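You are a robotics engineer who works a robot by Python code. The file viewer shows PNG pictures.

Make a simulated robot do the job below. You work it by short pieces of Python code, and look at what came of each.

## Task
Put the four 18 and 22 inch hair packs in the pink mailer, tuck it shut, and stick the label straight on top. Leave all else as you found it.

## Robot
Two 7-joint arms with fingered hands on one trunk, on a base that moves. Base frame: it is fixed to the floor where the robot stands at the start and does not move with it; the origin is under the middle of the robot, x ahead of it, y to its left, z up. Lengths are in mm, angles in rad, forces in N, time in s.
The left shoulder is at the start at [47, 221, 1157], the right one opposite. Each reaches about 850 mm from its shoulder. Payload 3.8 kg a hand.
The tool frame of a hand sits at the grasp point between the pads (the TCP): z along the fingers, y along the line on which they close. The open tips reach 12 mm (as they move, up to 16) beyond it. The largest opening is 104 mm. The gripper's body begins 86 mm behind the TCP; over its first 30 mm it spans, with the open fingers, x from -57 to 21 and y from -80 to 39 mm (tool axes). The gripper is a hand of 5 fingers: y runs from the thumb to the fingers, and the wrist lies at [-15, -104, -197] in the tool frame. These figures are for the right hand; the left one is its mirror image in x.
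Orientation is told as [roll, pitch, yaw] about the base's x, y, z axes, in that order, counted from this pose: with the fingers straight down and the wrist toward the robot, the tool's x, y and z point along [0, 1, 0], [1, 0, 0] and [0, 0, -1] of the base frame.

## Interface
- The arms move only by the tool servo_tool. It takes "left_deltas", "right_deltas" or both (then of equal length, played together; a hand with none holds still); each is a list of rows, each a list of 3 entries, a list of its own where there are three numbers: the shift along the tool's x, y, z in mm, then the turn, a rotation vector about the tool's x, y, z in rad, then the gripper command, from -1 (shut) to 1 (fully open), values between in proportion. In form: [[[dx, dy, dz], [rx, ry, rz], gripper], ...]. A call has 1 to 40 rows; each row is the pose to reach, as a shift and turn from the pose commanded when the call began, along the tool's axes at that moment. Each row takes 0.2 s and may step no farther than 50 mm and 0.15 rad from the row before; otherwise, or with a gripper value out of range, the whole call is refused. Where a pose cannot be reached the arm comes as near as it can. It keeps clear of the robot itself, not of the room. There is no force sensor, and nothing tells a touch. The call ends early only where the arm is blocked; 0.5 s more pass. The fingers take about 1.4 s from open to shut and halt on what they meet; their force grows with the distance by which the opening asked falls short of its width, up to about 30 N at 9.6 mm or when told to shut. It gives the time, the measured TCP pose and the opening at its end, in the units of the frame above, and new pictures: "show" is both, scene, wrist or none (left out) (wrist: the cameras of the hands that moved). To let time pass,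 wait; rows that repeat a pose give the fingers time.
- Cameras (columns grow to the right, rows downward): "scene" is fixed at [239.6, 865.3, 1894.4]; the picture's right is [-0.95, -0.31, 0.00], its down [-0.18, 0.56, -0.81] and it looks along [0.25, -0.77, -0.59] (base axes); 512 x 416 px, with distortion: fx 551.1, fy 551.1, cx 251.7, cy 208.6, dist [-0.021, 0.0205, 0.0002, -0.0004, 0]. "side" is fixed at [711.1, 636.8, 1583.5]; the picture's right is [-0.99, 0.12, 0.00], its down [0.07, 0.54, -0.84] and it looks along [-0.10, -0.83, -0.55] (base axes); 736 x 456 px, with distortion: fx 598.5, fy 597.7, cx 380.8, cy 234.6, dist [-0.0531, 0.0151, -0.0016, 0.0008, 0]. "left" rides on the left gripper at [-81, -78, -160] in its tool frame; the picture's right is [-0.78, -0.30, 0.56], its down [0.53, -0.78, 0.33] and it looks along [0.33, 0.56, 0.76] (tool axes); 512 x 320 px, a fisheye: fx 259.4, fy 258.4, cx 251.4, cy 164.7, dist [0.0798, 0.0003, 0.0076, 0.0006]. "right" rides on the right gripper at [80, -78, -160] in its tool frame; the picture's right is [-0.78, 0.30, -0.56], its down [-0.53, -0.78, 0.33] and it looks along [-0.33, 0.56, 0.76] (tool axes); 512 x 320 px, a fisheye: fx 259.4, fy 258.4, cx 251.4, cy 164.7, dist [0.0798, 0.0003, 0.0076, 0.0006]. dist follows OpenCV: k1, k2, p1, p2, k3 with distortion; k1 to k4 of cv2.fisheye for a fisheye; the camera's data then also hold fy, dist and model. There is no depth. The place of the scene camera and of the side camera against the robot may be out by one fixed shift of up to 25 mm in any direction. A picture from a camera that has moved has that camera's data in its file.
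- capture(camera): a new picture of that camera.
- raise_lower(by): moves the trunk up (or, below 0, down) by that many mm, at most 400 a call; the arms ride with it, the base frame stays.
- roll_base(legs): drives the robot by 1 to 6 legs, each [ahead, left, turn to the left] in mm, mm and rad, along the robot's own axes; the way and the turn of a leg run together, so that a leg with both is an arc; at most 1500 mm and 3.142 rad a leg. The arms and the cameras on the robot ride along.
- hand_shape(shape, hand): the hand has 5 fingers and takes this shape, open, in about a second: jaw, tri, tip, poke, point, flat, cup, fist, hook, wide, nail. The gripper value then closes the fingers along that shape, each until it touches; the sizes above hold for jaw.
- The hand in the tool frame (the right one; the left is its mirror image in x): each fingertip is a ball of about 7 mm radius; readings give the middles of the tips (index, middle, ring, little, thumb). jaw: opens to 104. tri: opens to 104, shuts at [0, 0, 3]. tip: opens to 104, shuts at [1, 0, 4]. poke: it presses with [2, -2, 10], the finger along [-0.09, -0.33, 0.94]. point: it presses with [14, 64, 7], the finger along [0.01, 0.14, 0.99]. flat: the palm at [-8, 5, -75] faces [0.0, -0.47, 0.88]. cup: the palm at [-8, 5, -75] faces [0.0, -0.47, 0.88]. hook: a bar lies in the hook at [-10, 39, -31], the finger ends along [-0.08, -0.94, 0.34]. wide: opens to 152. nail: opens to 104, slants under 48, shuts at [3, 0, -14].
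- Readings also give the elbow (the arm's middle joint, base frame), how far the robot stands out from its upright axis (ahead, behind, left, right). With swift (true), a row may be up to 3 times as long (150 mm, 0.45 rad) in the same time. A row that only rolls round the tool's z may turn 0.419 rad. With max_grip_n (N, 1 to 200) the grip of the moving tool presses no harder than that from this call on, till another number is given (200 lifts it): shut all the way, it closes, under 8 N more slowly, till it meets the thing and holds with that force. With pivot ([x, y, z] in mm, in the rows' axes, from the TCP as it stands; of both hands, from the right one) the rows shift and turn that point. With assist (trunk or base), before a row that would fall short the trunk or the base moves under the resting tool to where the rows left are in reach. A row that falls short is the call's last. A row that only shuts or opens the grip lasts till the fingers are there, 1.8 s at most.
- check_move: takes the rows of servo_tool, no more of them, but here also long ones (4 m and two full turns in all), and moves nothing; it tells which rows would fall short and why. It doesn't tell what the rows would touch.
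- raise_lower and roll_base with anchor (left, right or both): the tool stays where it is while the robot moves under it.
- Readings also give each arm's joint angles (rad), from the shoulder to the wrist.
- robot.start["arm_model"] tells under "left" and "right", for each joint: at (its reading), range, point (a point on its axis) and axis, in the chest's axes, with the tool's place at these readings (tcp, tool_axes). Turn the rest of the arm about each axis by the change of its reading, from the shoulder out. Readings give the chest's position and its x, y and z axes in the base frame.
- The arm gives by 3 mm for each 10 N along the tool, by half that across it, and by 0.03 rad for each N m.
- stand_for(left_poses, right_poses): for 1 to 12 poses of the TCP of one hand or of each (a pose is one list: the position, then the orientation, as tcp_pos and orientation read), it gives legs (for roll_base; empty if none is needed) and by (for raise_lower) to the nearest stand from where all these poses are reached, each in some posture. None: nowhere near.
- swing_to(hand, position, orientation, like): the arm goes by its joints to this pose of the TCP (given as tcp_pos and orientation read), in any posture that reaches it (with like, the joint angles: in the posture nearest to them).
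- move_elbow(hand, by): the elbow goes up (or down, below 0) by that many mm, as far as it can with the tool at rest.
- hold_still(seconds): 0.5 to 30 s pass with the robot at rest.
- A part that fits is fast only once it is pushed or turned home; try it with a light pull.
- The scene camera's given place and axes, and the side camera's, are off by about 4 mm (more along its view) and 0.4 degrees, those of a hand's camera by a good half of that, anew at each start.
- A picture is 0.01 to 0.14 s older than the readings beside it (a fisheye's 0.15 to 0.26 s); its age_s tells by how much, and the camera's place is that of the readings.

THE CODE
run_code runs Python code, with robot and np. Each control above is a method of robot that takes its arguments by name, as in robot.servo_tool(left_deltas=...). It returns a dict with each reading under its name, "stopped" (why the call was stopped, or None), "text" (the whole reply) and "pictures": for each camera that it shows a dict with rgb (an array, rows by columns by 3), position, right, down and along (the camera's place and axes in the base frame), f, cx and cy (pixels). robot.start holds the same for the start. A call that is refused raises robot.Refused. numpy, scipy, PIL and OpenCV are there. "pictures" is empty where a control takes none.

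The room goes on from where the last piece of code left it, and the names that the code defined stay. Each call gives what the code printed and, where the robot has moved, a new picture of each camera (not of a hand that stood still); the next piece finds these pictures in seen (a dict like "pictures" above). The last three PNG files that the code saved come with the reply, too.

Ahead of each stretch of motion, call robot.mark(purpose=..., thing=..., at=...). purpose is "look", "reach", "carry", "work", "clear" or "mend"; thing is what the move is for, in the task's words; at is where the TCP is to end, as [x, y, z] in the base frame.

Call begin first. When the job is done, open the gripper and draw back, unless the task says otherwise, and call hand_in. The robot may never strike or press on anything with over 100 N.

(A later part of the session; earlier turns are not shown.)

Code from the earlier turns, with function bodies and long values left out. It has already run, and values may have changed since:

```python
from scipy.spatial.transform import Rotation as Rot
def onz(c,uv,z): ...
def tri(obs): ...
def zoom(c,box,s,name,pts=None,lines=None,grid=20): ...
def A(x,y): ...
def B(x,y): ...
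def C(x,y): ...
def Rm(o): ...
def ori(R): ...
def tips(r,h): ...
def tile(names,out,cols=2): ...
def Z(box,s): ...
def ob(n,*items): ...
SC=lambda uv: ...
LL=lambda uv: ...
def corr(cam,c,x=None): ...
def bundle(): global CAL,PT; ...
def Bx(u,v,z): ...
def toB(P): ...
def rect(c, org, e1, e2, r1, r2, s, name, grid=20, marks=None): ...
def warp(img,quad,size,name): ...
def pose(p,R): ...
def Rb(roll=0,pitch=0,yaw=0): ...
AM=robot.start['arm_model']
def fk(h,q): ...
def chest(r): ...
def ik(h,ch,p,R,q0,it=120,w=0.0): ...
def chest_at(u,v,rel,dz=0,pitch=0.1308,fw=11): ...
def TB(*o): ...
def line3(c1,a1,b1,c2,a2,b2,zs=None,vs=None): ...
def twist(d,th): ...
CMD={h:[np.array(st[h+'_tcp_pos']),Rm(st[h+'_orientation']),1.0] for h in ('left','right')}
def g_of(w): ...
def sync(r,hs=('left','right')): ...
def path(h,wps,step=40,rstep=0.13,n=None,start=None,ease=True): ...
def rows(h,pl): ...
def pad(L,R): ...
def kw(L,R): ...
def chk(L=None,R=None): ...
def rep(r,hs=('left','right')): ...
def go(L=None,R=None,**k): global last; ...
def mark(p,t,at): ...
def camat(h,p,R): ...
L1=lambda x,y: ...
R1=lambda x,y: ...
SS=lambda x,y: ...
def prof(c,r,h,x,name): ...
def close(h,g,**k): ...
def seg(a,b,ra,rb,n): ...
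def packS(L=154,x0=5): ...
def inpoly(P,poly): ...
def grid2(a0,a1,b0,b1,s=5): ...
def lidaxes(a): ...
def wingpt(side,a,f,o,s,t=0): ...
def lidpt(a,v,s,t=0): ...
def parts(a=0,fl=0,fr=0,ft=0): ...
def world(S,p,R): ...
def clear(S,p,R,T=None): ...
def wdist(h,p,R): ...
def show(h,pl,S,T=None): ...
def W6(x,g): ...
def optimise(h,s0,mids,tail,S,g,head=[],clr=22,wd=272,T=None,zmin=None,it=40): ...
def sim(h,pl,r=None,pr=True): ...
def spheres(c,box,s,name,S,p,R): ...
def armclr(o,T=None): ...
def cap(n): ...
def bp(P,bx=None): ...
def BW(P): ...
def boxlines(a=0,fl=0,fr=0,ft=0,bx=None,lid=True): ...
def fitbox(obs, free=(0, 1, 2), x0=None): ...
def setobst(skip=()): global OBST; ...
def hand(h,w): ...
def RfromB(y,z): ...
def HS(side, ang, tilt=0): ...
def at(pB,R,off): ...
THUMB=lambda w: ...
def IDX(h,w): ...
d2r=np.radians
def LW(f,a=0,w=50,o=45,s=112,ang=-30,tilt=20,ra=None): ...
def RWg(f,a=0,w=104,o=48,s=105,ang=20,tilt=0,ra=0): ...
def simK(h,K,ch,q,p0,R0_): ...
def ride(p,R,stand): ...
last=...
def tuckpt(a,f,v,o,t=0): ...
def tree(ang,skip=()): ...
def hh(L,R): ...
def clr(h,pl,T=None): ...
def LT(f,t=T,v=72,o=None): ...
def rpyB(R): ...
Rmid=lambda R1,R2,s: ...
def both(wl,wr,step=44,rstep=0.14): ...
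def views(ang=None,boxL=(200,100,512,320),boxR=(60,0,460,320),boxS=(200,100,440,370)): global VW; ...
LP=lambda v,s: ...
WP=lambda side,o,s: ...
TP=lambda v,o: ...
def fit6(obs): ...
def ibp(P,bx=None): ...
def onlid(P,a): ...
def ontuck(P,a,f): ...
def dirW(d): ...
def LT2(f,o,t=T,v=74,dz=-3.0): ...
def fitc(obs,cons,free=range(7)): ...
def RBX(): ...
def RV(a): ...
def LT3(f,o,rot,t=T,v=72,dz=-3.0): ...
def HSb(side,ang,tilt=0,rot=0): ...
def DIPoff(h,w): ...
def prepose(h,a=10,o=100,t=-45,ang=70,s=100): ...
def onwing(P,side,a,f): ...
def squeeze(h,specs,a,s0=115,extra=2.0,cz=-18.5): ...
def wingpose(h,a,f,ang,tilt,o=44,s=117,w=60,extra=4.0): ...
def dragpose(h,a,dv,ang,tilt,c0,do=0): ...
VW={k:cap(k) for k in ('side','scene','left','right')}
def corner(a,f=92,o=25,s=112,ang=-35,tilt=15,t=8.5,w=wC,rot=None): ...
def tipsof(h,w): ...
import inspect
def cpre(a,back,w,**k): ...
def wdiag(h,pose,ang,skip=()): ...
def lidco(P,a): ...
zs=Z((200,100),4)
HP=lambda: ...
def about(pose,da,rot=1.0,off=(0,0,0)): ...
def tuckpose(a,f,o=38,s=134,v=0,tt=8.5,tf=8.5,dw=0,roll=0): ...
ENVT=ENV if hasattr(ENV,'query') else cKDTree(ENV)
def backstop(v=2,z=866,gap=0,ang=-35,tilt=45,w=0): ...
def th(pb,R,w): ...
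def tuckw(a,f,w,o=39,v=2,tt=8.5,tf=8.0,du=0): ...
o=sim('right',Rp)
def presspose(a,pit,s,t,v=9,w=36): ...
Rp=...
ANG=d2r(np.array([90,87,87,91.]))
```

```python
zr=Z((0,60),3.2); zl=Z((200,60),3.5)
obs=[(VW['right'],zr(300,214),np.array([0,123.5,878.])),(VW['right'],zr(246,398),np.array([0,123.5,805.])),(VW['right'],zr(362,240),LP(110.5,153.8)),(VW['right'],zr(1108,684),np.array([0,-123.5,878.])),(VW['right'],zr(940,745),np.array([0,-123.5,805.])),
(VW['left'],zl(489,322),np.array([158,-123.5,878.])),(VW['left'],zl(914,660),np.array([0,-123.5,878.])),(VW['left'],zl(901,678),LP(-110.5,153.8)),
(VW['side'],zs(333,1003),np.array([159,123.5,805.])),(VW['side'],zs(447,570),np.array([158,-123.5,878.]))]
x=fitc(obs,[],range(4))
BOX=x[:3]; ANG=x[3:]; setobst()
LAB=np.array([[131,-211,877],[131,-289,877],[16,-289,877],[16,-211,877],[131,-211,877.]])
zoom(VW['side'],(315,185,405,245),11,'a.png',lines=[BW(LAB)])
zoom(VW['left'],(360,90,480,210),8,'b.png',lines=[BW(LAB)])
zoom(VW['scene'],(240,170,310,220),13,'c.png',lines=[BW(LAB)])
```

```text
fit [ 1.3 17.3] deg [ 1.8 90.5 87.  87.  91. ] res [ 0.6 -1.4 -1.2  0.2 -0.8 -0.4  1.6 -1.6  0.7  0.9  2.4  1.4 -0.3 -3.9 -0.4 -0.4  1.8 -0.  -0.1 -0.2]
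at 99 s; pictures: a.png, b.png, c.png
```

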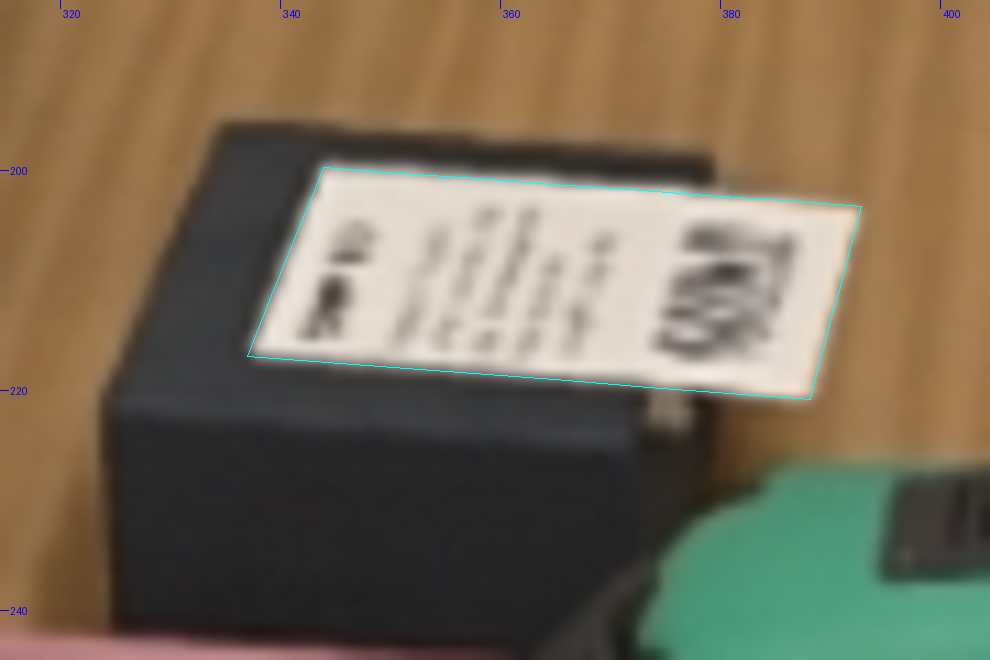

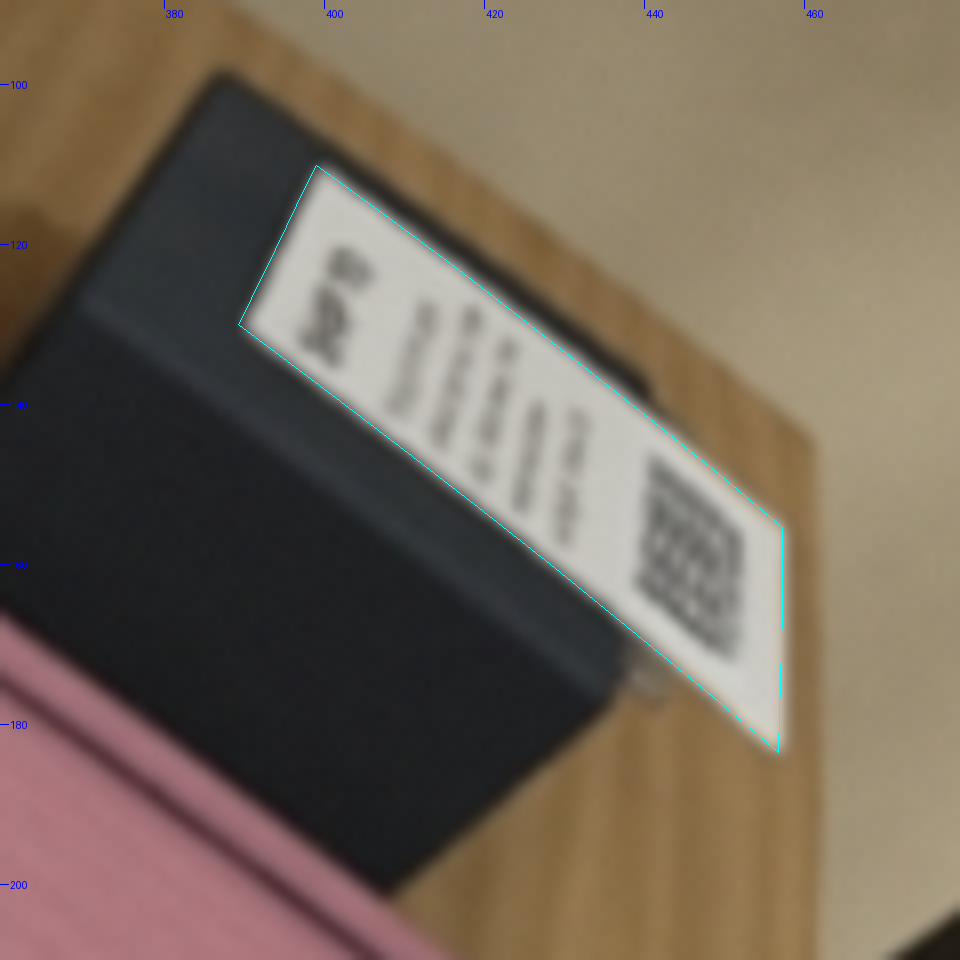

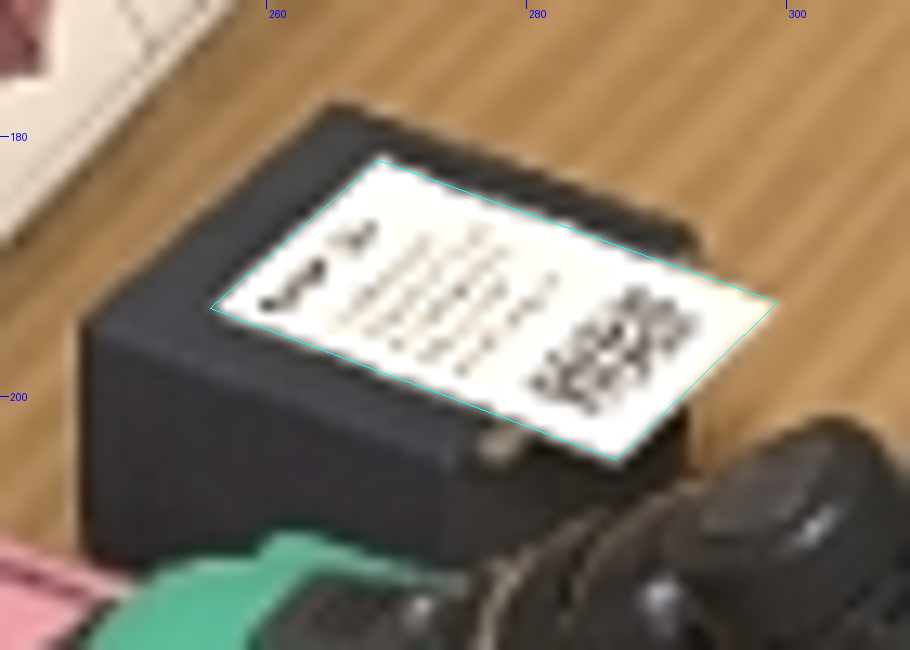

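```python
PIT=-1.38
RLab=Rb(0,PIT,0)
preLab=(Bx(-4,-250,879),RLab,g_of(26))
pR,RR,gR=CMD['right']
wr=[(pR+dirW(np.array([-6,-12,24.])),Rmid(RR,RLab,0.08),gR),(Bx(-28,-130,905),Rmid(RR,RLab,0.6),g_of(28)),(Bx(-26,-238,884),RLab,g_of(26)),preLab]
Rp=path('right',wr,step=42,rstep=0.135)
o=sim('right',Rp); print(clr('right',Rp).round(0),clr('right',Rp,ENVT).round(0),armclr(o,ENVT).round(0))
print([round(np.hypot(x[2][3][0]+210,x[2][3][1]+450)) for x in o],[round(np.hypot(x[2][5][0]+210,x[2][5][1]+450)) for x in o])
pL,RL,gL=CMD['left']
def lpress(u,v,z,yaw=-35,pit=-8,w=0):
    R=RBX()@Rb(0,d2r(pit),d2r(yaw)); t=tipsof('left',w); return at(bp(np.array([u,v,z],float)),R,(t[0]+t[1])/2),R,g_of(w)
hovL=lpress(130,30,945,w=12)
wl=[(pL+dirW(np.array([2,8,40.])),Rmid(RL,hovL[1],0.25),gL),hovL]
L=path('left',wl,step=30,rstep=0.12)
o=sim('left',L+[lpress(128,-18,885),lpress(35,-18,885)]); print(clr('left',L).round(0),clr('left',L,ENVT).round(0),hh(L,Rp).round(0))
chk(L,Rp)
```

```text
[1.8, 0.75, -2.05, 2.28, 0.23, -1.15, 1.75] 0 elb [-272.87 -297.14 1164.44] wr [-167.23   -9.97 1042.84]
[1.76, 0.87, -2.12, 2.35, -0.03, -1.17, 1.82] 0 elb [-301.86 -317.41 1153.64] wr [-193.5   -34.62 1024.4 ]
[1.72, 1.01, -2.19, 2.39, -0.32, -1.14, 1.89] 0 elb [-339.67 -336.46 1141.82] wr [-216.95  -65.8  1000.07]
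[1.67, 1.14, -2.25, 2.38, -0.63, -1.1, 2.0] 0 elb [-379.75 -349.6  1132.76] wr [-235.5  -100.17  973.44]
[1.61, 1.24, -2.29, 2.32, -0.92, -1.08, 2.17] 0 elb [-410.04 -355.39 1126.99] wr [-247.07 -134.67  944.97]
[1.56, 1.27, -2.31, 2.22, -1.16, -1.14, 2.35] 0 elb [-421.36 -356.36 1122.01] wr [-250.92 -165.62  914.69]
[1.5, 1.25, -2.32, 2.08, -1.33, -1.26, 2.5] 0 elb [-416.66 -354.78 1114.46] wr [-250.24 -192.96  880.95]
[1.43, 1.19, -2.32, 1.91, -1.44, -1.42, 2.64] 0 elb [-403.76 -350.93 1103.32] wr [-245.34 -222.2   844.97]
[1.38, 1.14, -2.31, 1.73, -1.47, -1.52, 2.78] 0 elb [-391.11 -346.21 1092.94] wr [-234.45 -258.05  817.08]
[1.38, 1.1, -2.29, 1.67, -1.44, -1.51, 2.81] 0 elb [-379.91 -342.64 1089.59] wr [-217.51 -264.96  813.89]
[ 16.  24.  29.  33.  37.  50.  70.  94. 125. 130.] [72. 75. 74. 74. 73. 57. 47. 38. 29. 16.] [225. 219. 211. 203. 192. 177. 161. 145. 130. 113.]
[165, 161, 172, 197, 221, 231, 228, 218, 209, 201] [442, 416, 384, 351, 318, 287, 260, 231, 193, 185]
[1.48, 0.45, -1.66, 0.94, -0.66, 0.61, 2.98] 0 elb [ -62.67  393.97 1092.01] wr [ 186.62  198.59 1001.95]
[1.71, 0.46, -1.99, 1.08, -0.48, 0.48, 2.98] 0 elb [ -56.17  398.35 1146.22] wr [ 176.04  191.77 1037.43]
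[1.89, 0.43, -2.22, 1.18, -0.37, 0.38, 2.98] 0 elb [ -57.33  392.7  1190.41] wr [ 163.2   184.36 1062.39]
[2.06, 0.37, -2.41, 1.29, -0.28, 0.28, 2.98] 0 elb [ -64.52  381.11 1232.83] wr [ 145.5   176.35 1083.18]
[2.19, 0.31, -2.55, 1.39, -0.22, 0.2, 2.98] 5 elb [ -75.51  368.87 1267.09] wr [ 126.13  170.37 1098.67]
[2.22, 0.33, -2.55, 1.44, -0.31, 0.18, 2.98] 30 elb [ -78.68  376.34 1273.89] wr [ 119.14  174.74 1104.63]
[2.25, 0.35, -2.55, 1.48, -0.39, 0.17, 2.98] 58 elb [ -81.98  383.18 1280.19] wr [ 113.05  178.73 1111.12]
[2.27, 0.37, -2.55, 1.52, -0.48, 0.18, 2.98] 86 elb [ -85.54  389.52 1286.35] wr [ 107.14  182.19 1118.07]
[2.29, 0.38, -2.55, 1.54, -0.51, 0.19, 2.98] 99 elb [ -87.23  392.23 1289.12] wr [ 104.36  183.54 1121.29]
[2.11, 0.21, -2.55, 1.4, -0.44, 0.08, 2.98] 97 elb [ -69.76  339.91 1249.39] wr [ 102.47  135.76 1056.82]
[2.22, 0.23, -2.55, 1.7, -0.35, -0.09, 2.98] 129 elb [ -80.02  346.79 1276.77] wr [  30.22  130.72 1054.11]
[10. 20. 29. 36. 42. 49. 54. 56. 56.] [ 46.  70.  85.  98. 109. 119. 126. 129. 129.] [129. 145. 169. 193. 215. 235. 251. 269. 299. 300.]
left hand would fall short: row 6, 7, 8, 9, 10 (row 6: joint 3, 7 at its end (1 is at the shoulder); short by 16.0 mm and 0.105 rad; another posture of the arm reaches the last pose; with assist the robot looks for a place from which the rows are in reach)
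left fingertips at the last pose, as now bent (base frame): [[728.0, -247.0, 946.0], [741.0, -236.0, 946.0], [753.0, -225.0, 950.0], [765.0, -214.0, 963.0], [715.0, -223.0, 944.0]]
right fingertips at the last pose, as now bent (base frame): [[537.0, -490.0, 904.0], [531.0, -506.0, 904.0], [524.0, -522.0, 905.0], [509.0, -533.0, 909.0], [525.0, -493.0, 854.0]]
at 99 s; pictures: scene, side
```

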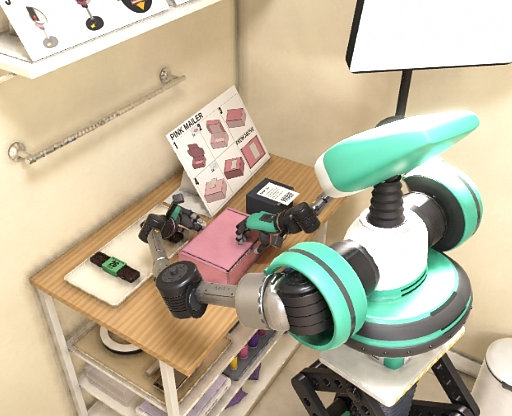

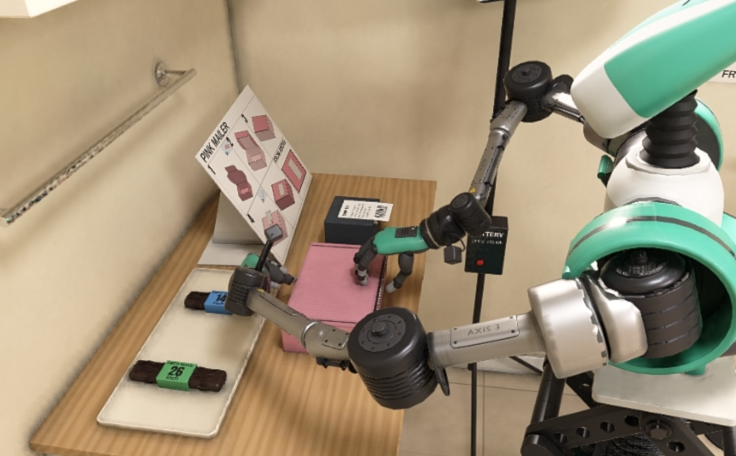

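```python
q0=np.array(last['left_joint angles']); ch=chest(last); print(q0)
def fkw(h,q):
    x,Rx,pts,_=fk(h,q); return ch[1]@x+ch[0], ch[1]@Rx
best={}
rng=np.random.default_rng(0)
lo,hi=np.array(AM['left']['range']).T
for yaw in (0,-30,-60,-90):
    ps=lpress(128,-18,885,yaw=yaw,pit=-3); sols=[]
    for k in range(40):
        qs=np.clip(q0+rng.normal(0,0.9,7),lo+.1,hi-.1); q,e,pts=ik('left',ch,ps[0],ps[1],qs)
        if e<1 and (np.minimum(q-lo,hi-q)>0.2).all(): sols.append((np.linalg.norm(q-q0),q,toB(pts[3])))
    sols.sort(key=lambda s:s[0]); best[yaw]=sols
    for s in sols[:4]: print(yaw,round(s[0],2),s[1].round(2),s[2].round(0))
```

```text
[ 1.32  0.41 -1.38  0.87 -0.87  0.71  3.01]
0 3.14 [ 1.69  0.22 -1.78  1.44  0.88 -1.36  1.65] [ -56.  325. 1148.]
0 3.15 [ 1.4   0.23 -1.41  1.44  0.57 -1.53  1.45] [ -67.  330. 1074.]
0 3.15 [ 1.37  0.22 -1.38  1.44  0.54 -1.55  1.43] [ -70.  329. 1067.]
0 3.17 [ 1.81  0.19 -1.93  1.44  0.99 -1.28  1.71] [ -58.  317. 1178.]
-30 3.2 [ 1.84  0.37 -1.96  1.56  1.   -0.89  1.26] [ -55.  370. 1184.]
-30 3.2 [ 1.84  0.37 -1.95  1.56  1.   -0.89  1.26] [ -55.  371. 1183.]
-30 3.2 [ 1.86  0.36 -1.98  1.56  1.02 -0.88  1.27] [ -56.  369. 1189.]
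-30 3.2 [ 1.87  0.35 -1.99  1.56  1.02 -0.87  1.28] [ -56.  368. 1191.]
-60 3.83 [ 1.47  0.5  -1.48  1.48  1.2  -0.86  0.27] [ -64.  408. 1097.]
-60 3.83 [ 1.69  0.49 -1.77  1.48  1.35 -0.69  0.34] [ -57.  404. 1147.]
-60 3.94 [ 1.14  0.4  -1.01  1.48  0.94 -1.11  0.11] [ -89.  389. 1020.]
-60 4.17 [ 2.08  0.29 -2.34  1.48  1.83 -0.32  0.33] [ -67.  358. 1244.]
-90 0.83 [ 1.55  0.42 -1.55  1.19 -1.26  0.89  2.45] [ -58.  385. 1114.]
-90 0.83 [ 1.56  0.42 -1.57  1.19 -1.24  0.88  2.45] [ -57.  385. 1117.]
-90 0.83 [ 1.52  0.42 -1.51  1.19 -1.3   0.91  2.46] [ -59.  385. 1108.]
-90 0.83 [ 1.52  0.42 -1.5   1.19 -1.31  0.92  2.46] [ -59.  385. 1107.]
at 99 s; pictures: none, as the robot has not moved
```

```python
def lpress(u,v,z,yaw=-90,pit=-1.3,w=36):
    R=RBX()@Rb(0,0,d2r(yaw))@Rot.from_rotvec([d2r(pit),0,0]).as_matrix(); return at(bp(np.array([u,v,z],float)),R,[2.5,0,3.5]),R,g_of(w)
ps=lpress(118,-18,885); print(ibp(world(tipsof('left',36),ps[0],ps[1])).round(1))
hovL=lpress(120,0,945)
wl=[(pL+dirW(np.array([0,8,45.])),Rmid(RL,hovL[1],0.3),gL),hovL]
L=path('left',wl,step=30,rstep=0.125)
o=sim('left',L+[lpress(118,-18,885),lpress(35,-18,885)]); print(clr('left',L).round(0),clr('left',L,ENVT).round(0),hh(L,Rp).round(0))
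ext=[(Bx(24,-250,877),RLab,-1),(Bx(14,-250,915),RLab,-1),(Bx(14,-130,920),RLab,-1),(Bx(30,0,920),RBX()@RLab,-1),(Bx(32,0,900),RBX()@RLab,-1),(Bx(-10,0,905),RBX()@RLab,-1)]
o=sim('right',Rp+ext,pr=False)
for q,e,pts in o[-7:]: print(q.round(2),round(e),pts[3].round(0),pts[5].round(0))
chk(L+[lpress(118,-18,885),lpress(35,-18,885)],Rp+ext)
```

```text
[[109.5 -42.7 885.1]
 [126.5 -42.7 885.1]
 [143.  -43.6 888.8]
 [158.  -44.3 901.6]
 [115.5   7.3 884.9]]
[1.34, 0.41, -1.38, 0.86, -0.88, 0.75, 2.97] 0 elb [ -70.09  383.94 1062.31] wr [194.96 201.03 993.53]
[1.39, 0.4, -1.39, 0.86, -0.91, 0.8, 2.92] 0 elb [ -66.24  382.52 1074.13] wr [ 200.91  198.57 1017.31]
[1.43, 0.39, -1.4, 0.85, -0.93, 0.86, 2.86] 0 elb [ -63.1   379.12 1084.85] wr [ 205.75  194.64 1038.76]
[1.46, 0.38, -1.4, 0.83, -0.96, 0.91, 2.79] 0 elb [ -60.73  373.32 1093.71] wr [ 209.33  188.71 1056.02]
[1.49, 0.37, -1.41, 0.83, -0.99, 0.94, 2.73] 0 elb [ -58.98  369.66 1101.69] wr [ 209.67  181.65 1071.47]
[1.52, 0.37, -1.43, 0.86, -1.02, 0.97, 2.68] 0 elb [ -57.64  369.81 1109.29] wr [ 206.14  174.04 1086.31]
[1.55, 0.38, -1.45, 0.91, -1.05, 0.98, 2.64] 0 elb [ -56.65  372.93 1116.56] wr [ 198.98  166.   1100.22]
[1.57, 0.4, -1.47, 0.98, -1.09, 0.99, 2.61] 0 elb [ -56.01  378.   1123.6 ] wr [ 188.45  157.63 1112.92]
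[1.6, 0.42, -1.49, 1.06, -1.13, 0.99, 2.58] 0 elb [ -55.71  384.08 1130.45] wr [ 174.84  149.05 1124.1 ]
[1.63, 0.44, -1.51, 1.15, -1.18, 0.99, 2.57] 0 elb [ -55.75  390.47 1137.13] wr [ 158.44  140.37 1133.5 ]
[1.65, 0.46, -1.54, 1.24, -1.23, 0.99, 2.56] 0 elb [ -56.06  396.6  1143.59] wr [ 139.57  131.73 1140.82]
[1.66, 0.47, -1.55, 1.29, -1.25, 0.98, 2.55] 0 elb [ -56.26  399.16 1146.38] wr [ 130.35  127.87 1143.37]
[1.57, 0.4, -1.58, 1.21, -1.29, 0.89, 2.51] 0 elb [ -56.6   379.63 1119.48] wr [ 128.78  109.88 1083.37]
[1.63, 0.53, -1.69, 1.6, -1.45, 0.77, 2.85] 0 elb [ -59.43  415.03 1133.96] wr [  45.97  107.2  1083.38]
[ 8. 13. 23. 30. 35. 40. 44. 48. 53. 56. 58. 59.] [ 41.  60.  75.  86.  96. 105. 113. 121. 126. 129. 131. 131.] [130. 149. 170. 195. 214. 229. 242. 257. 273. 260. 250. 245.]
[ 1.38  1.1  -2.29  1.67 -1.44 -1.51  2.81] 0 [-380. -343. 1090.] [-218. -265.  814.]
[ 1.38  1.02 -2.27  1.59 -1.4  -1.48  2.84] 0 [-361. -335. 1084.] [-190. -265.  812.]
[ 1.48  1.15 -2.28  1.74 -1.43 -1.41  2.79] 0 [-388. -348. 1107.] [-200. -265.  850.]
[ 1.41  0.97 -2.22  1.93 -1.31 -1.51  2.46] 0 [-344. -330. 1086.] [-200. -145.  855.]
[ 1.31  0.65 -2.12  1.91 -1.19 -1.59  2.21] 0 [-275. -272. 1048.] [-183.  -22.  855.]
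[ 1.28  0.61 -2.13  1.83 -1.2  -1.6   2.24] 0 [-273. -264. 1038.] [-181.  -22.  835.]
[ 1.27  0.67 -2.18  1.96 -1.26 -1.67  2.18] 0 [-287. -277. 1038.] [-223.  -22.  840.]
every row is in reach
left fingertips at the last pose, as now bent (base frame): [[620.0, -276.0, 886.0], [636.0, -280.0, 886.0], [652.0, -285.0, 890.0], [667.0, -289.0, 902.0], [632.0, -251.0, 886.0]]
right fingertips at the last pose, as now bent (base frame): [[597.0, -247.0, 930.0], [592.0, -264.0, 930.0], [585.0, -280.0, 932.0], [571.0, -291.0, 935.0], [585.0, -251.0, 880.0]]
at 99 s; pictures: scene, side
```

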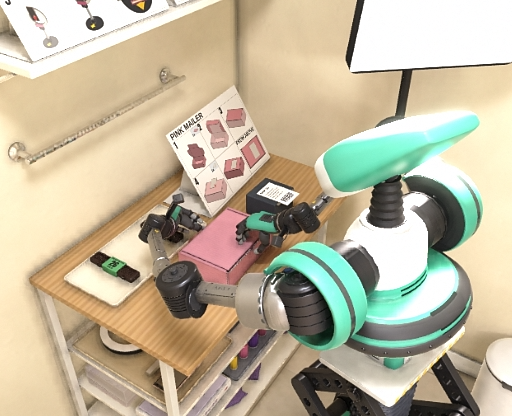

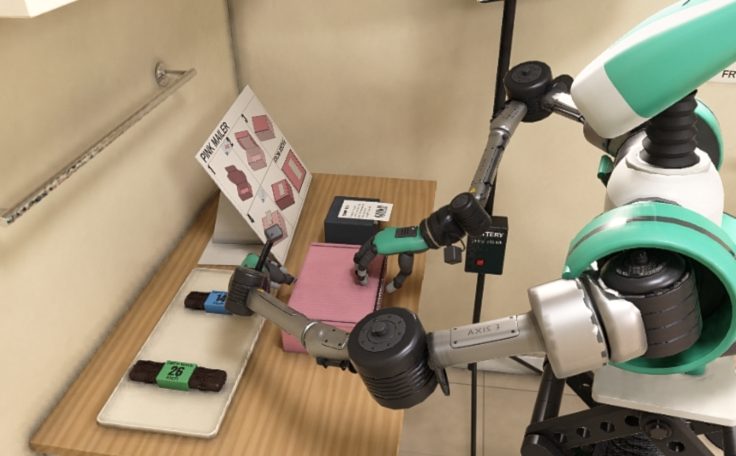

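```python
hovL=lpress(122,10,945)
L=path('left',[(pL+dirW(np.array([0,8,45.])),Rmid(RL,hovL[1],0.3),gL),hovL],step=30,rstep=0.135)
Rp=path('right',wr,n=len(L)); print(len(L),clr('right',Rp).round(0),clr('right',Rp,ENVT).round(0))
mark('reach','label',preLab[0])
r=go(L,Rp)
VW={k:cap(k) for k in ('side','scene','left','right')}
zoom(VW['side'],(250,170,450,370),5,'a.png',lines=boxlines(*ANG))
zoom(VW['left'],(150,60,512,320),3.2,'b.png',lines=boxlines(*ANG))
zoom(VW['right'],(60,60,400,320),3.5,'c.png',lines=[BW(LAB)]+boxlines(*ANG))
```

```text
11 [ 15.  23.  29.  32.  35.  42.  57.  75.  99. 125. 130.] [70. 75. 74. 74. 73. 67. 52. 45. 37. 28. 16.]
t 101.9 stopped None
left B [118.6   26.55 950.8 ] rpy [0.002, -0.02, -1.538] err [-1.81 -2.09  2.3 ] open 33.1 q [1.66, 0.5, -1.54, 1.31, -1.26, 0.99, 2.55] elb [ -58.83  404.56 1144.9 ]
right B [  -3.96 -251.42  879.5 ] rpy [0.023, -1.384, -0.02] err [ 0.04 -1.42  0.5 ] open 28.1 q [1.24, 1.14, -2.11, 1.67, -1.51, -1.44, 2.81] elb [-396.12 -345.63 1077.8 ]
at 102 s; pictures: scene, right, left, side, a.png, b.png, c.png
```

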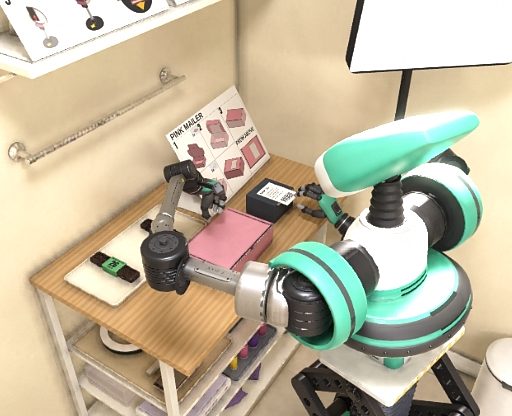

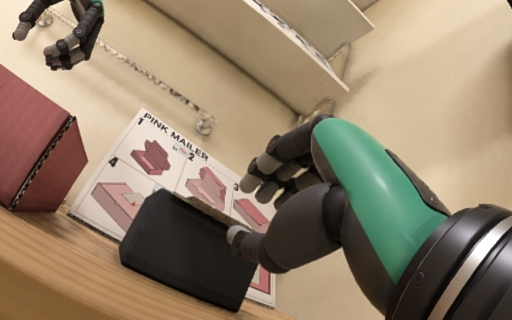

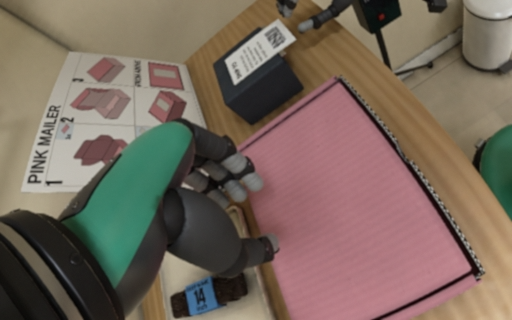

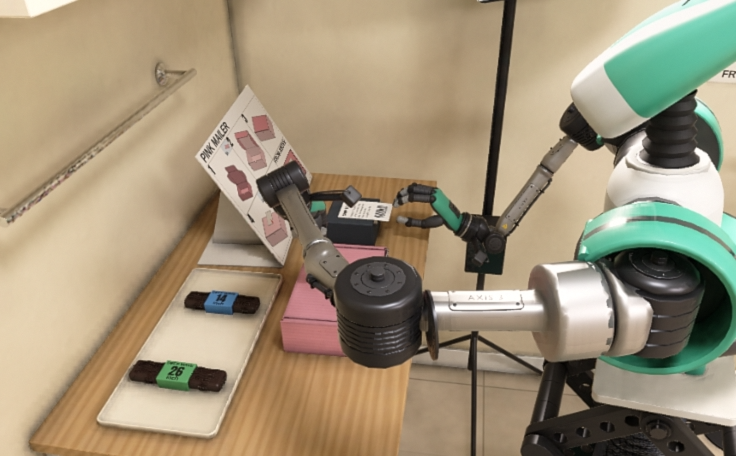

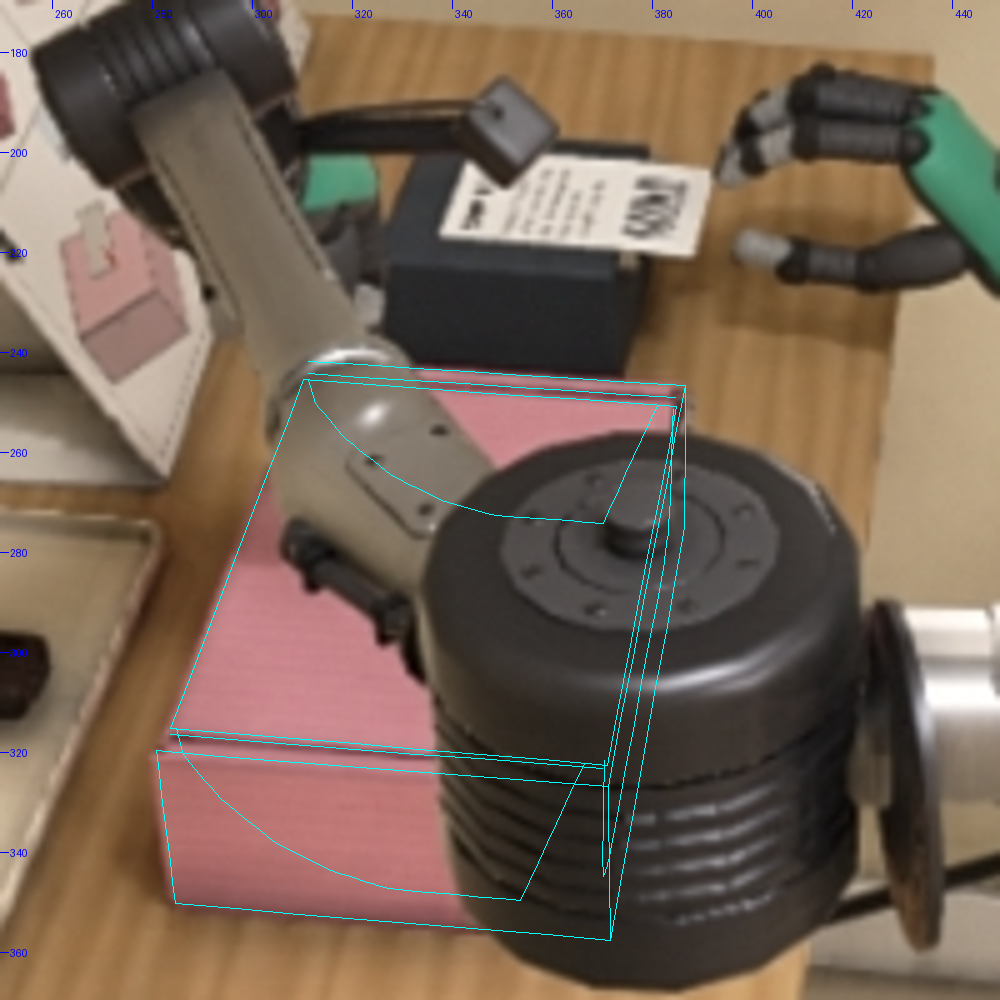

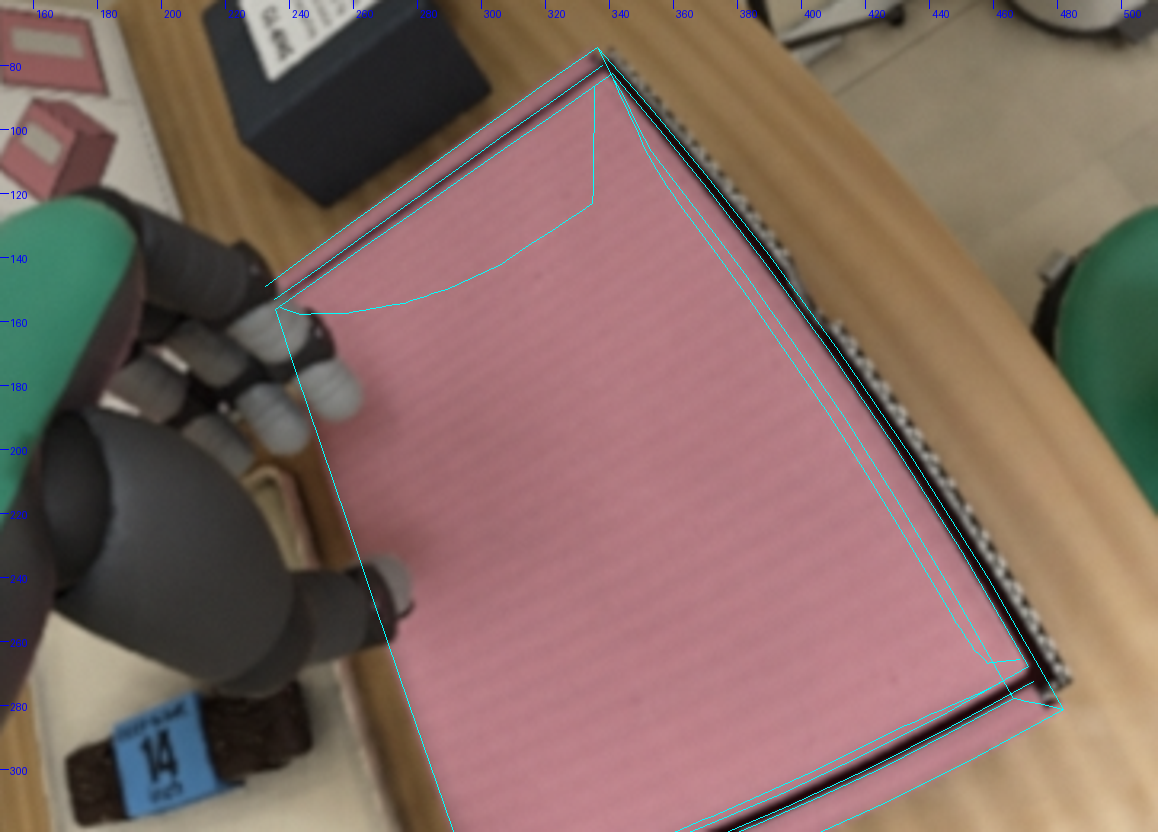

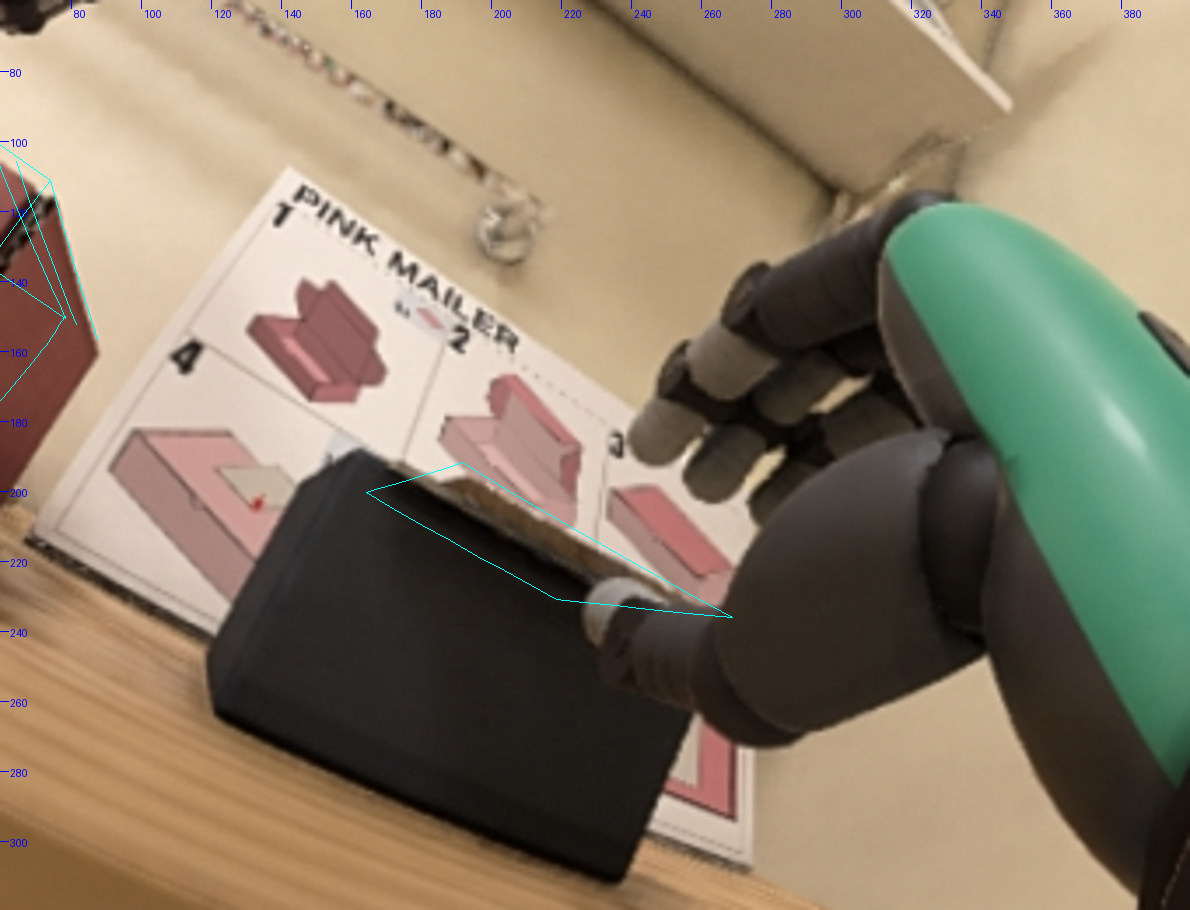

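```python
zoom(VW['right'],(160,175,280,255),9,'a.png')
zoom(VW['left'],(210,0,350,100),8,'b.png',lines=[BW(LAB)])
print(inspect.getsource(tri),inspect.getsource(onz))
print(toB(tips(last,'right')).round(1).tolist())
```

```text
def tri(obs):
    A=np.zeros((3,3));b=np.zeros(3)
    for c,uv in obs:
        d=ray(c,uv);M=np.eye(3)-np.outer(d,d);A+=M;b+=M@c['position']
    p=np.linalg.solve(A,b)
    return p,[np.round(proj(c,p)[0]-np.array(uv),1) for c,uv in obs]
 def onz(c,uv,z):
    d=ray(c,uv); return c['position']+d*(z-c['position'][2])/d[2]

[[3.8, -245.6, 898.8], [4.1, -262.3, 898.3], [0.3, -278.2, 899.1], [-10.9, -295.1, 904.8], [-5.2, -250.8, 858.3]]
at 102 s; pictures: a.png, b.png
```

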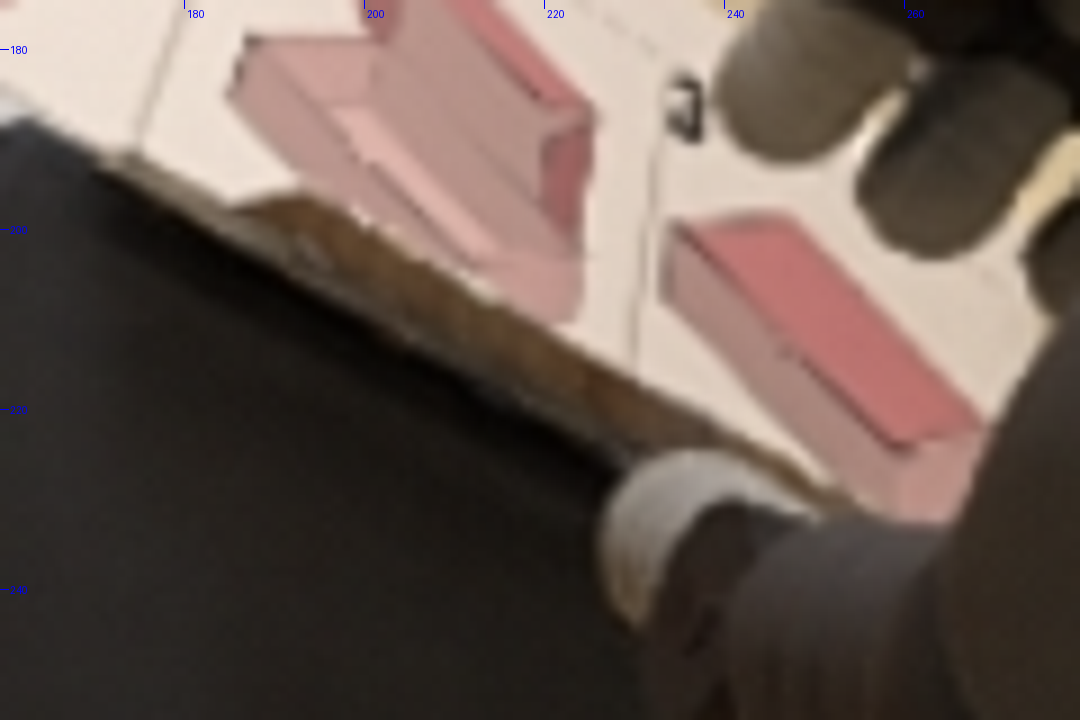

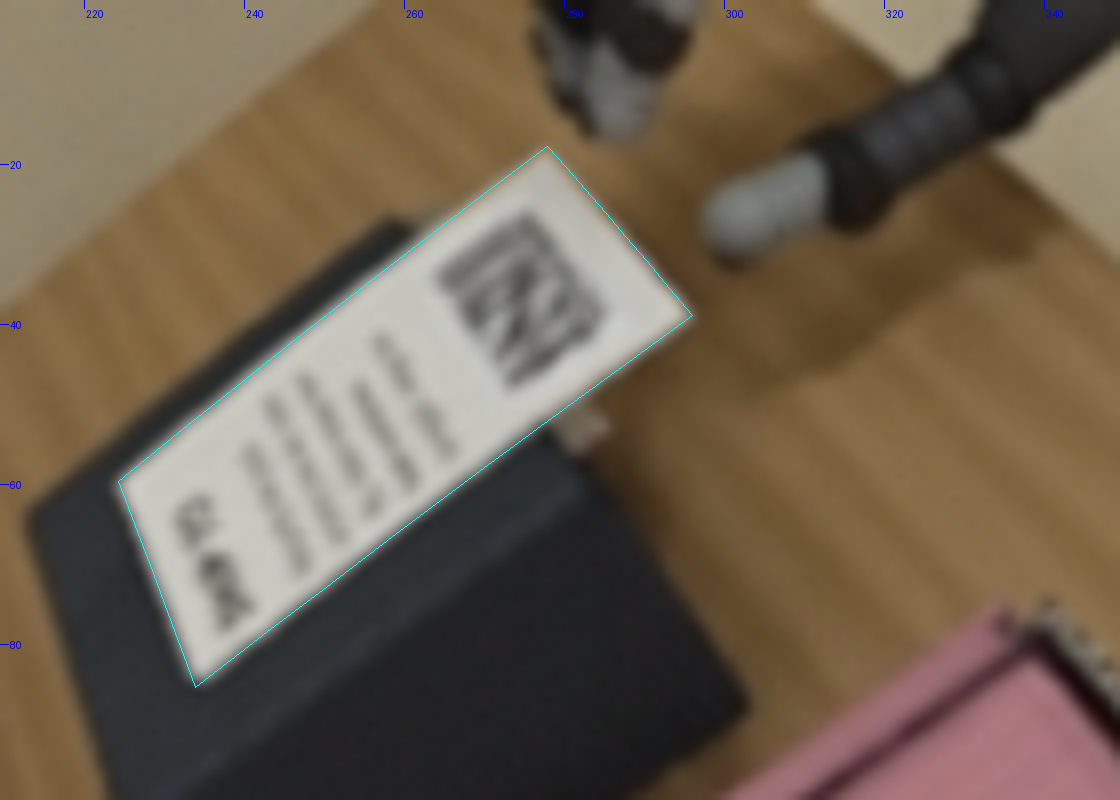

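```python
za=Z((160,175),9); zb=Z((210,0),8)
p,res=tri([(VW['right'],za(305,192)),(VW['left'],zb(693,316))]); print(toB(p),res)
p,res=tri([(VW['right'],za(128,152)),(VW['left'],zb(610,428))]); print('bar',toB(p),res)
p,res=tri([(VW['right'],za(305,192)),(VW['left'],zb(693,316)),(VW['side'],Z((250,170),5)(695,254))]); print(toB(p),res)
```

```text
[  15.8  -213.7   874.94] [array([ 0., -0.]), array([0., 0.])]
bar [  39.75 -202.13  874.46] [array([-0.3,  0.1]), array([-0.1, -0.2])]
[  15.8  -213.97  875.39] [array([ 0.6, -0.3]), array([-0.2, -0.3]), array([-0.1,  0.4])]
at 102 s; pictures: none, as the robot has not moved
```

```python
gp=Bx(24.5,-251,876)
Rp=[(Bx(10,-250.5,877.5),RLab,g_of(24)),(Bx(21,-251,876.3),RLab,g_of(18)),(gp,RLab,g_of(12)),(gp,RLab,-1)]
mark('reach','label',gp)
r=go(None,Rp,max_grip_n=15)
VW={k:cap(k) for k in ('side','scene','left','right')}
zoom(VW['side'],(325,175,425,245),10,'a.png',lines=[BW(LAB)])
zoom(VW['left'],(210,0,350,100),8,'b.png',lines=[BW(LAB)])
zoom(VW['right'],(150,150,310,270),7,'c.png')
print(toB(tips(last,'right')).round(1).tolist())
```

```text
t 104.2 stopped None
right B [  24.87 -251.8   877.  ] rpy [0.002, -1.384, -0.002] err [ 0.37 -0.8   1.  ] open 0.0 q [1.27, 1.06, -2.11, 1.59, -1.46, -1.42, 2.83] elb [-373.06 -338.57 1070.9 ]
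[[30.4, -246.4, 880.0], [29.5, -262.9, 881.0], [27.0, -278.7, 879.5], [13.2, -293.7, 880.8], [26.0, -251.4, 869.7]]
at 104 s; pictures: scene, right, side, a.png, b.png, c.png
```

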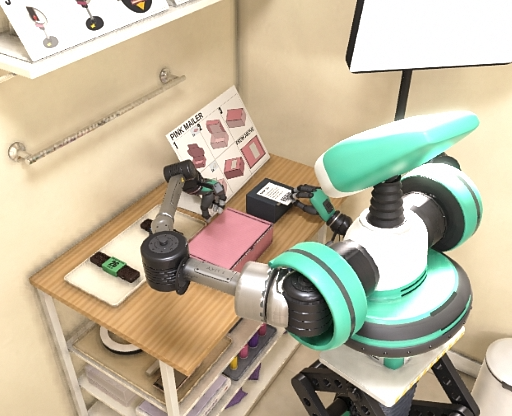

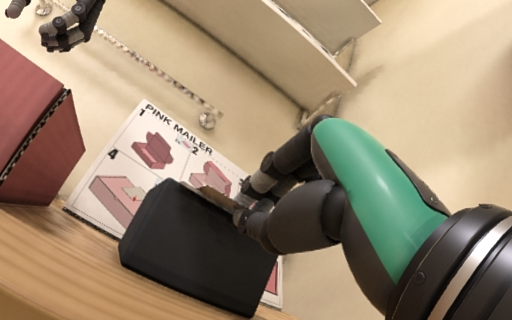

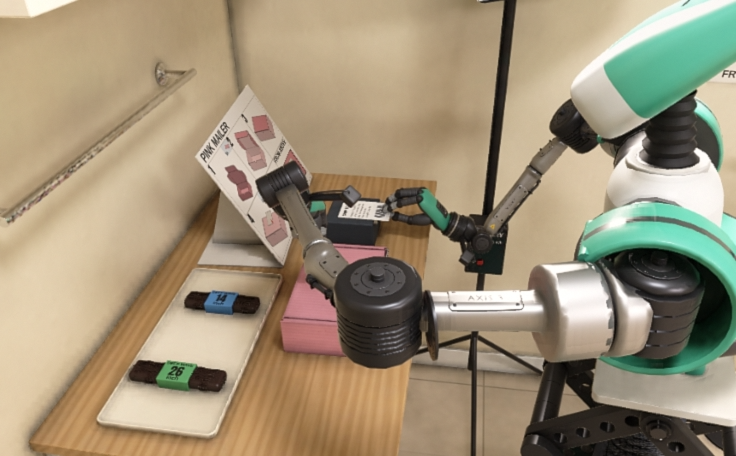

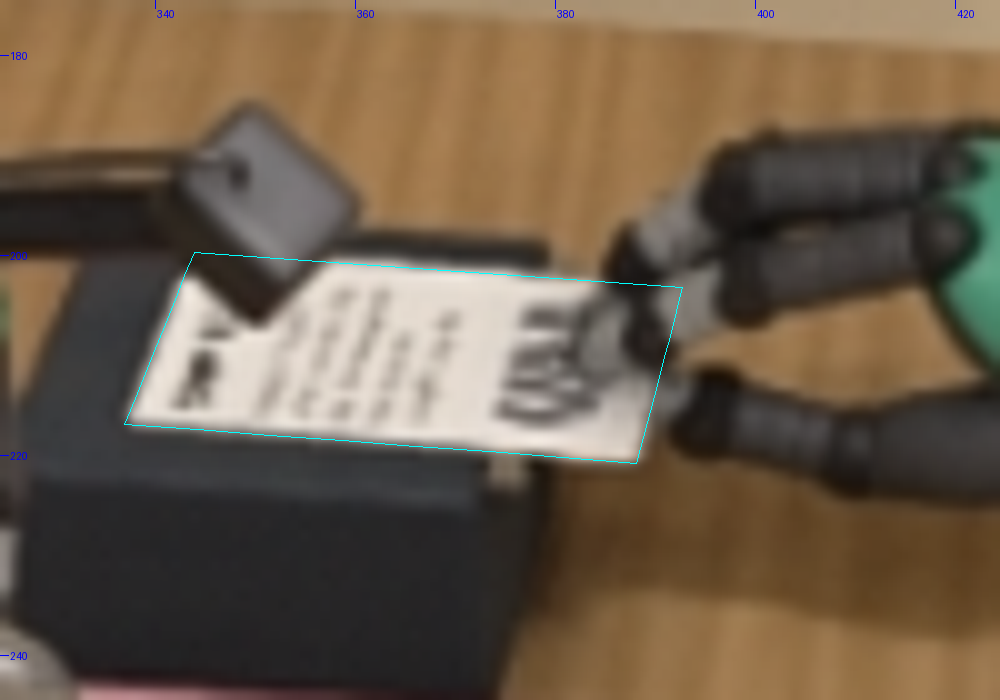

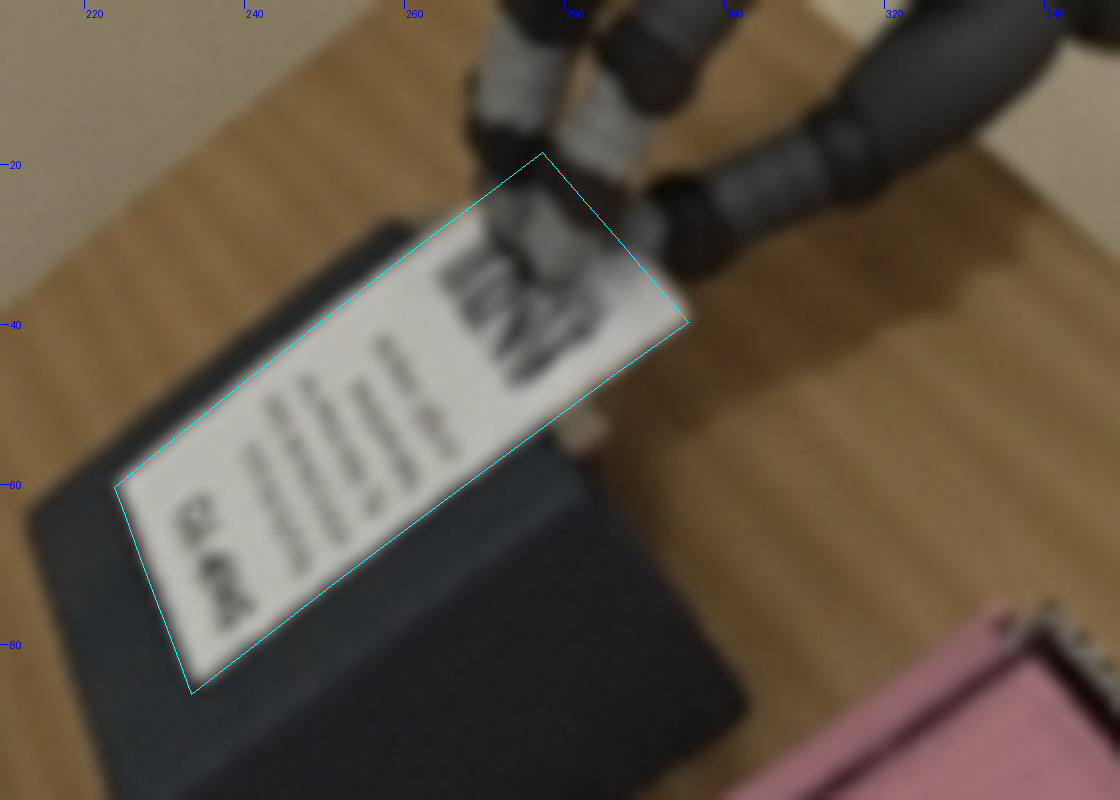

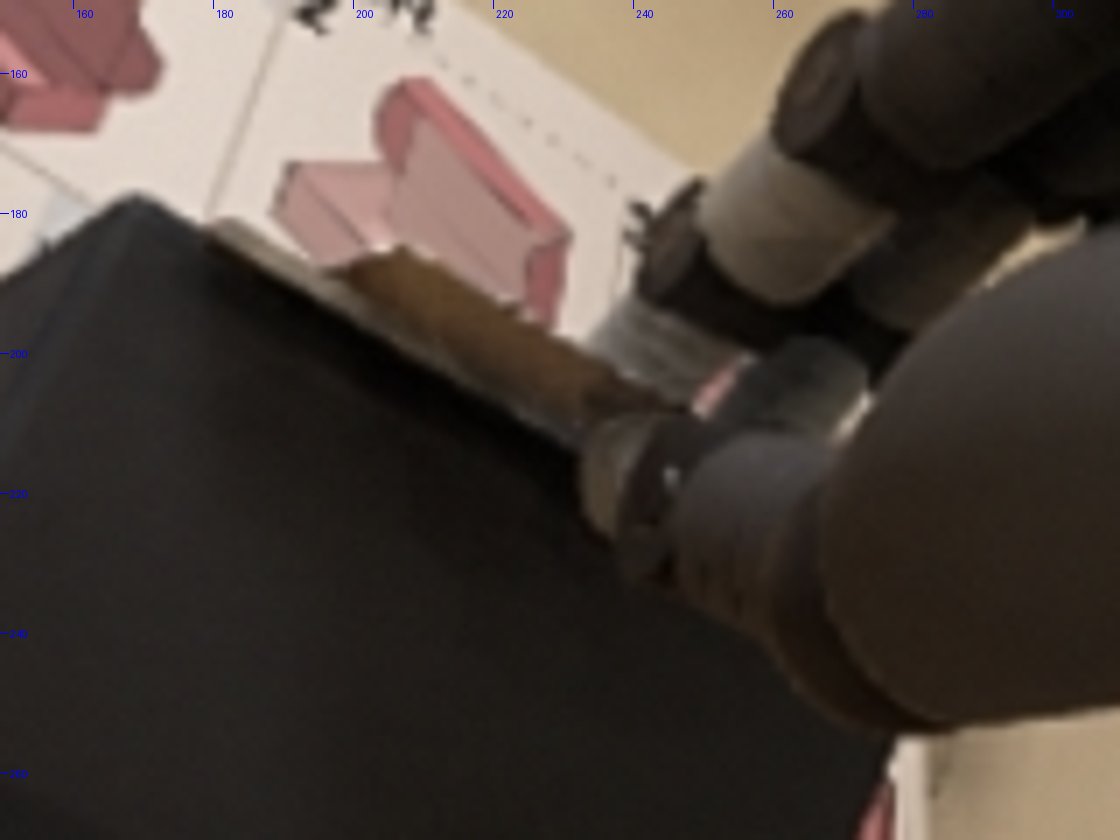

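```python
wr=[(Bx(20,-251,888),RLab,-1),(Bx(10,-248,925),RLab,-1),(Bx(12,-215,950),RLab,-1)]
Rp=path('right',wr,step=16); print(len(Rp))
mark('carry','label',Rp[-1][0])
r=go(None,Rp)
VW={k:cap(k) for k in ('side','scene','left','right')}
zoom(VW['side'],(315,155,435,255),9,'a.png')
zoom(VW['left'],(190,0,370,130),6,'b.png')
zoom(VW['right'],(110,130,310,290),5.5,'c.png')
```

```text
7
t 105.9 stopped None
right B [  11.79 -215.89  949.9 ] rpy [0.018, -1.381, -0.022] err [-0.21 -0.89 -0.1 ] open 0.0 q [1.37, 1.24, -2.05, 1.92, -1.44, -1.29, 2.64] elb [-416.5  -354.86 1104.9 ]
at 106 s; pictures: scene, right, side, a.png, b.png, c.png
```

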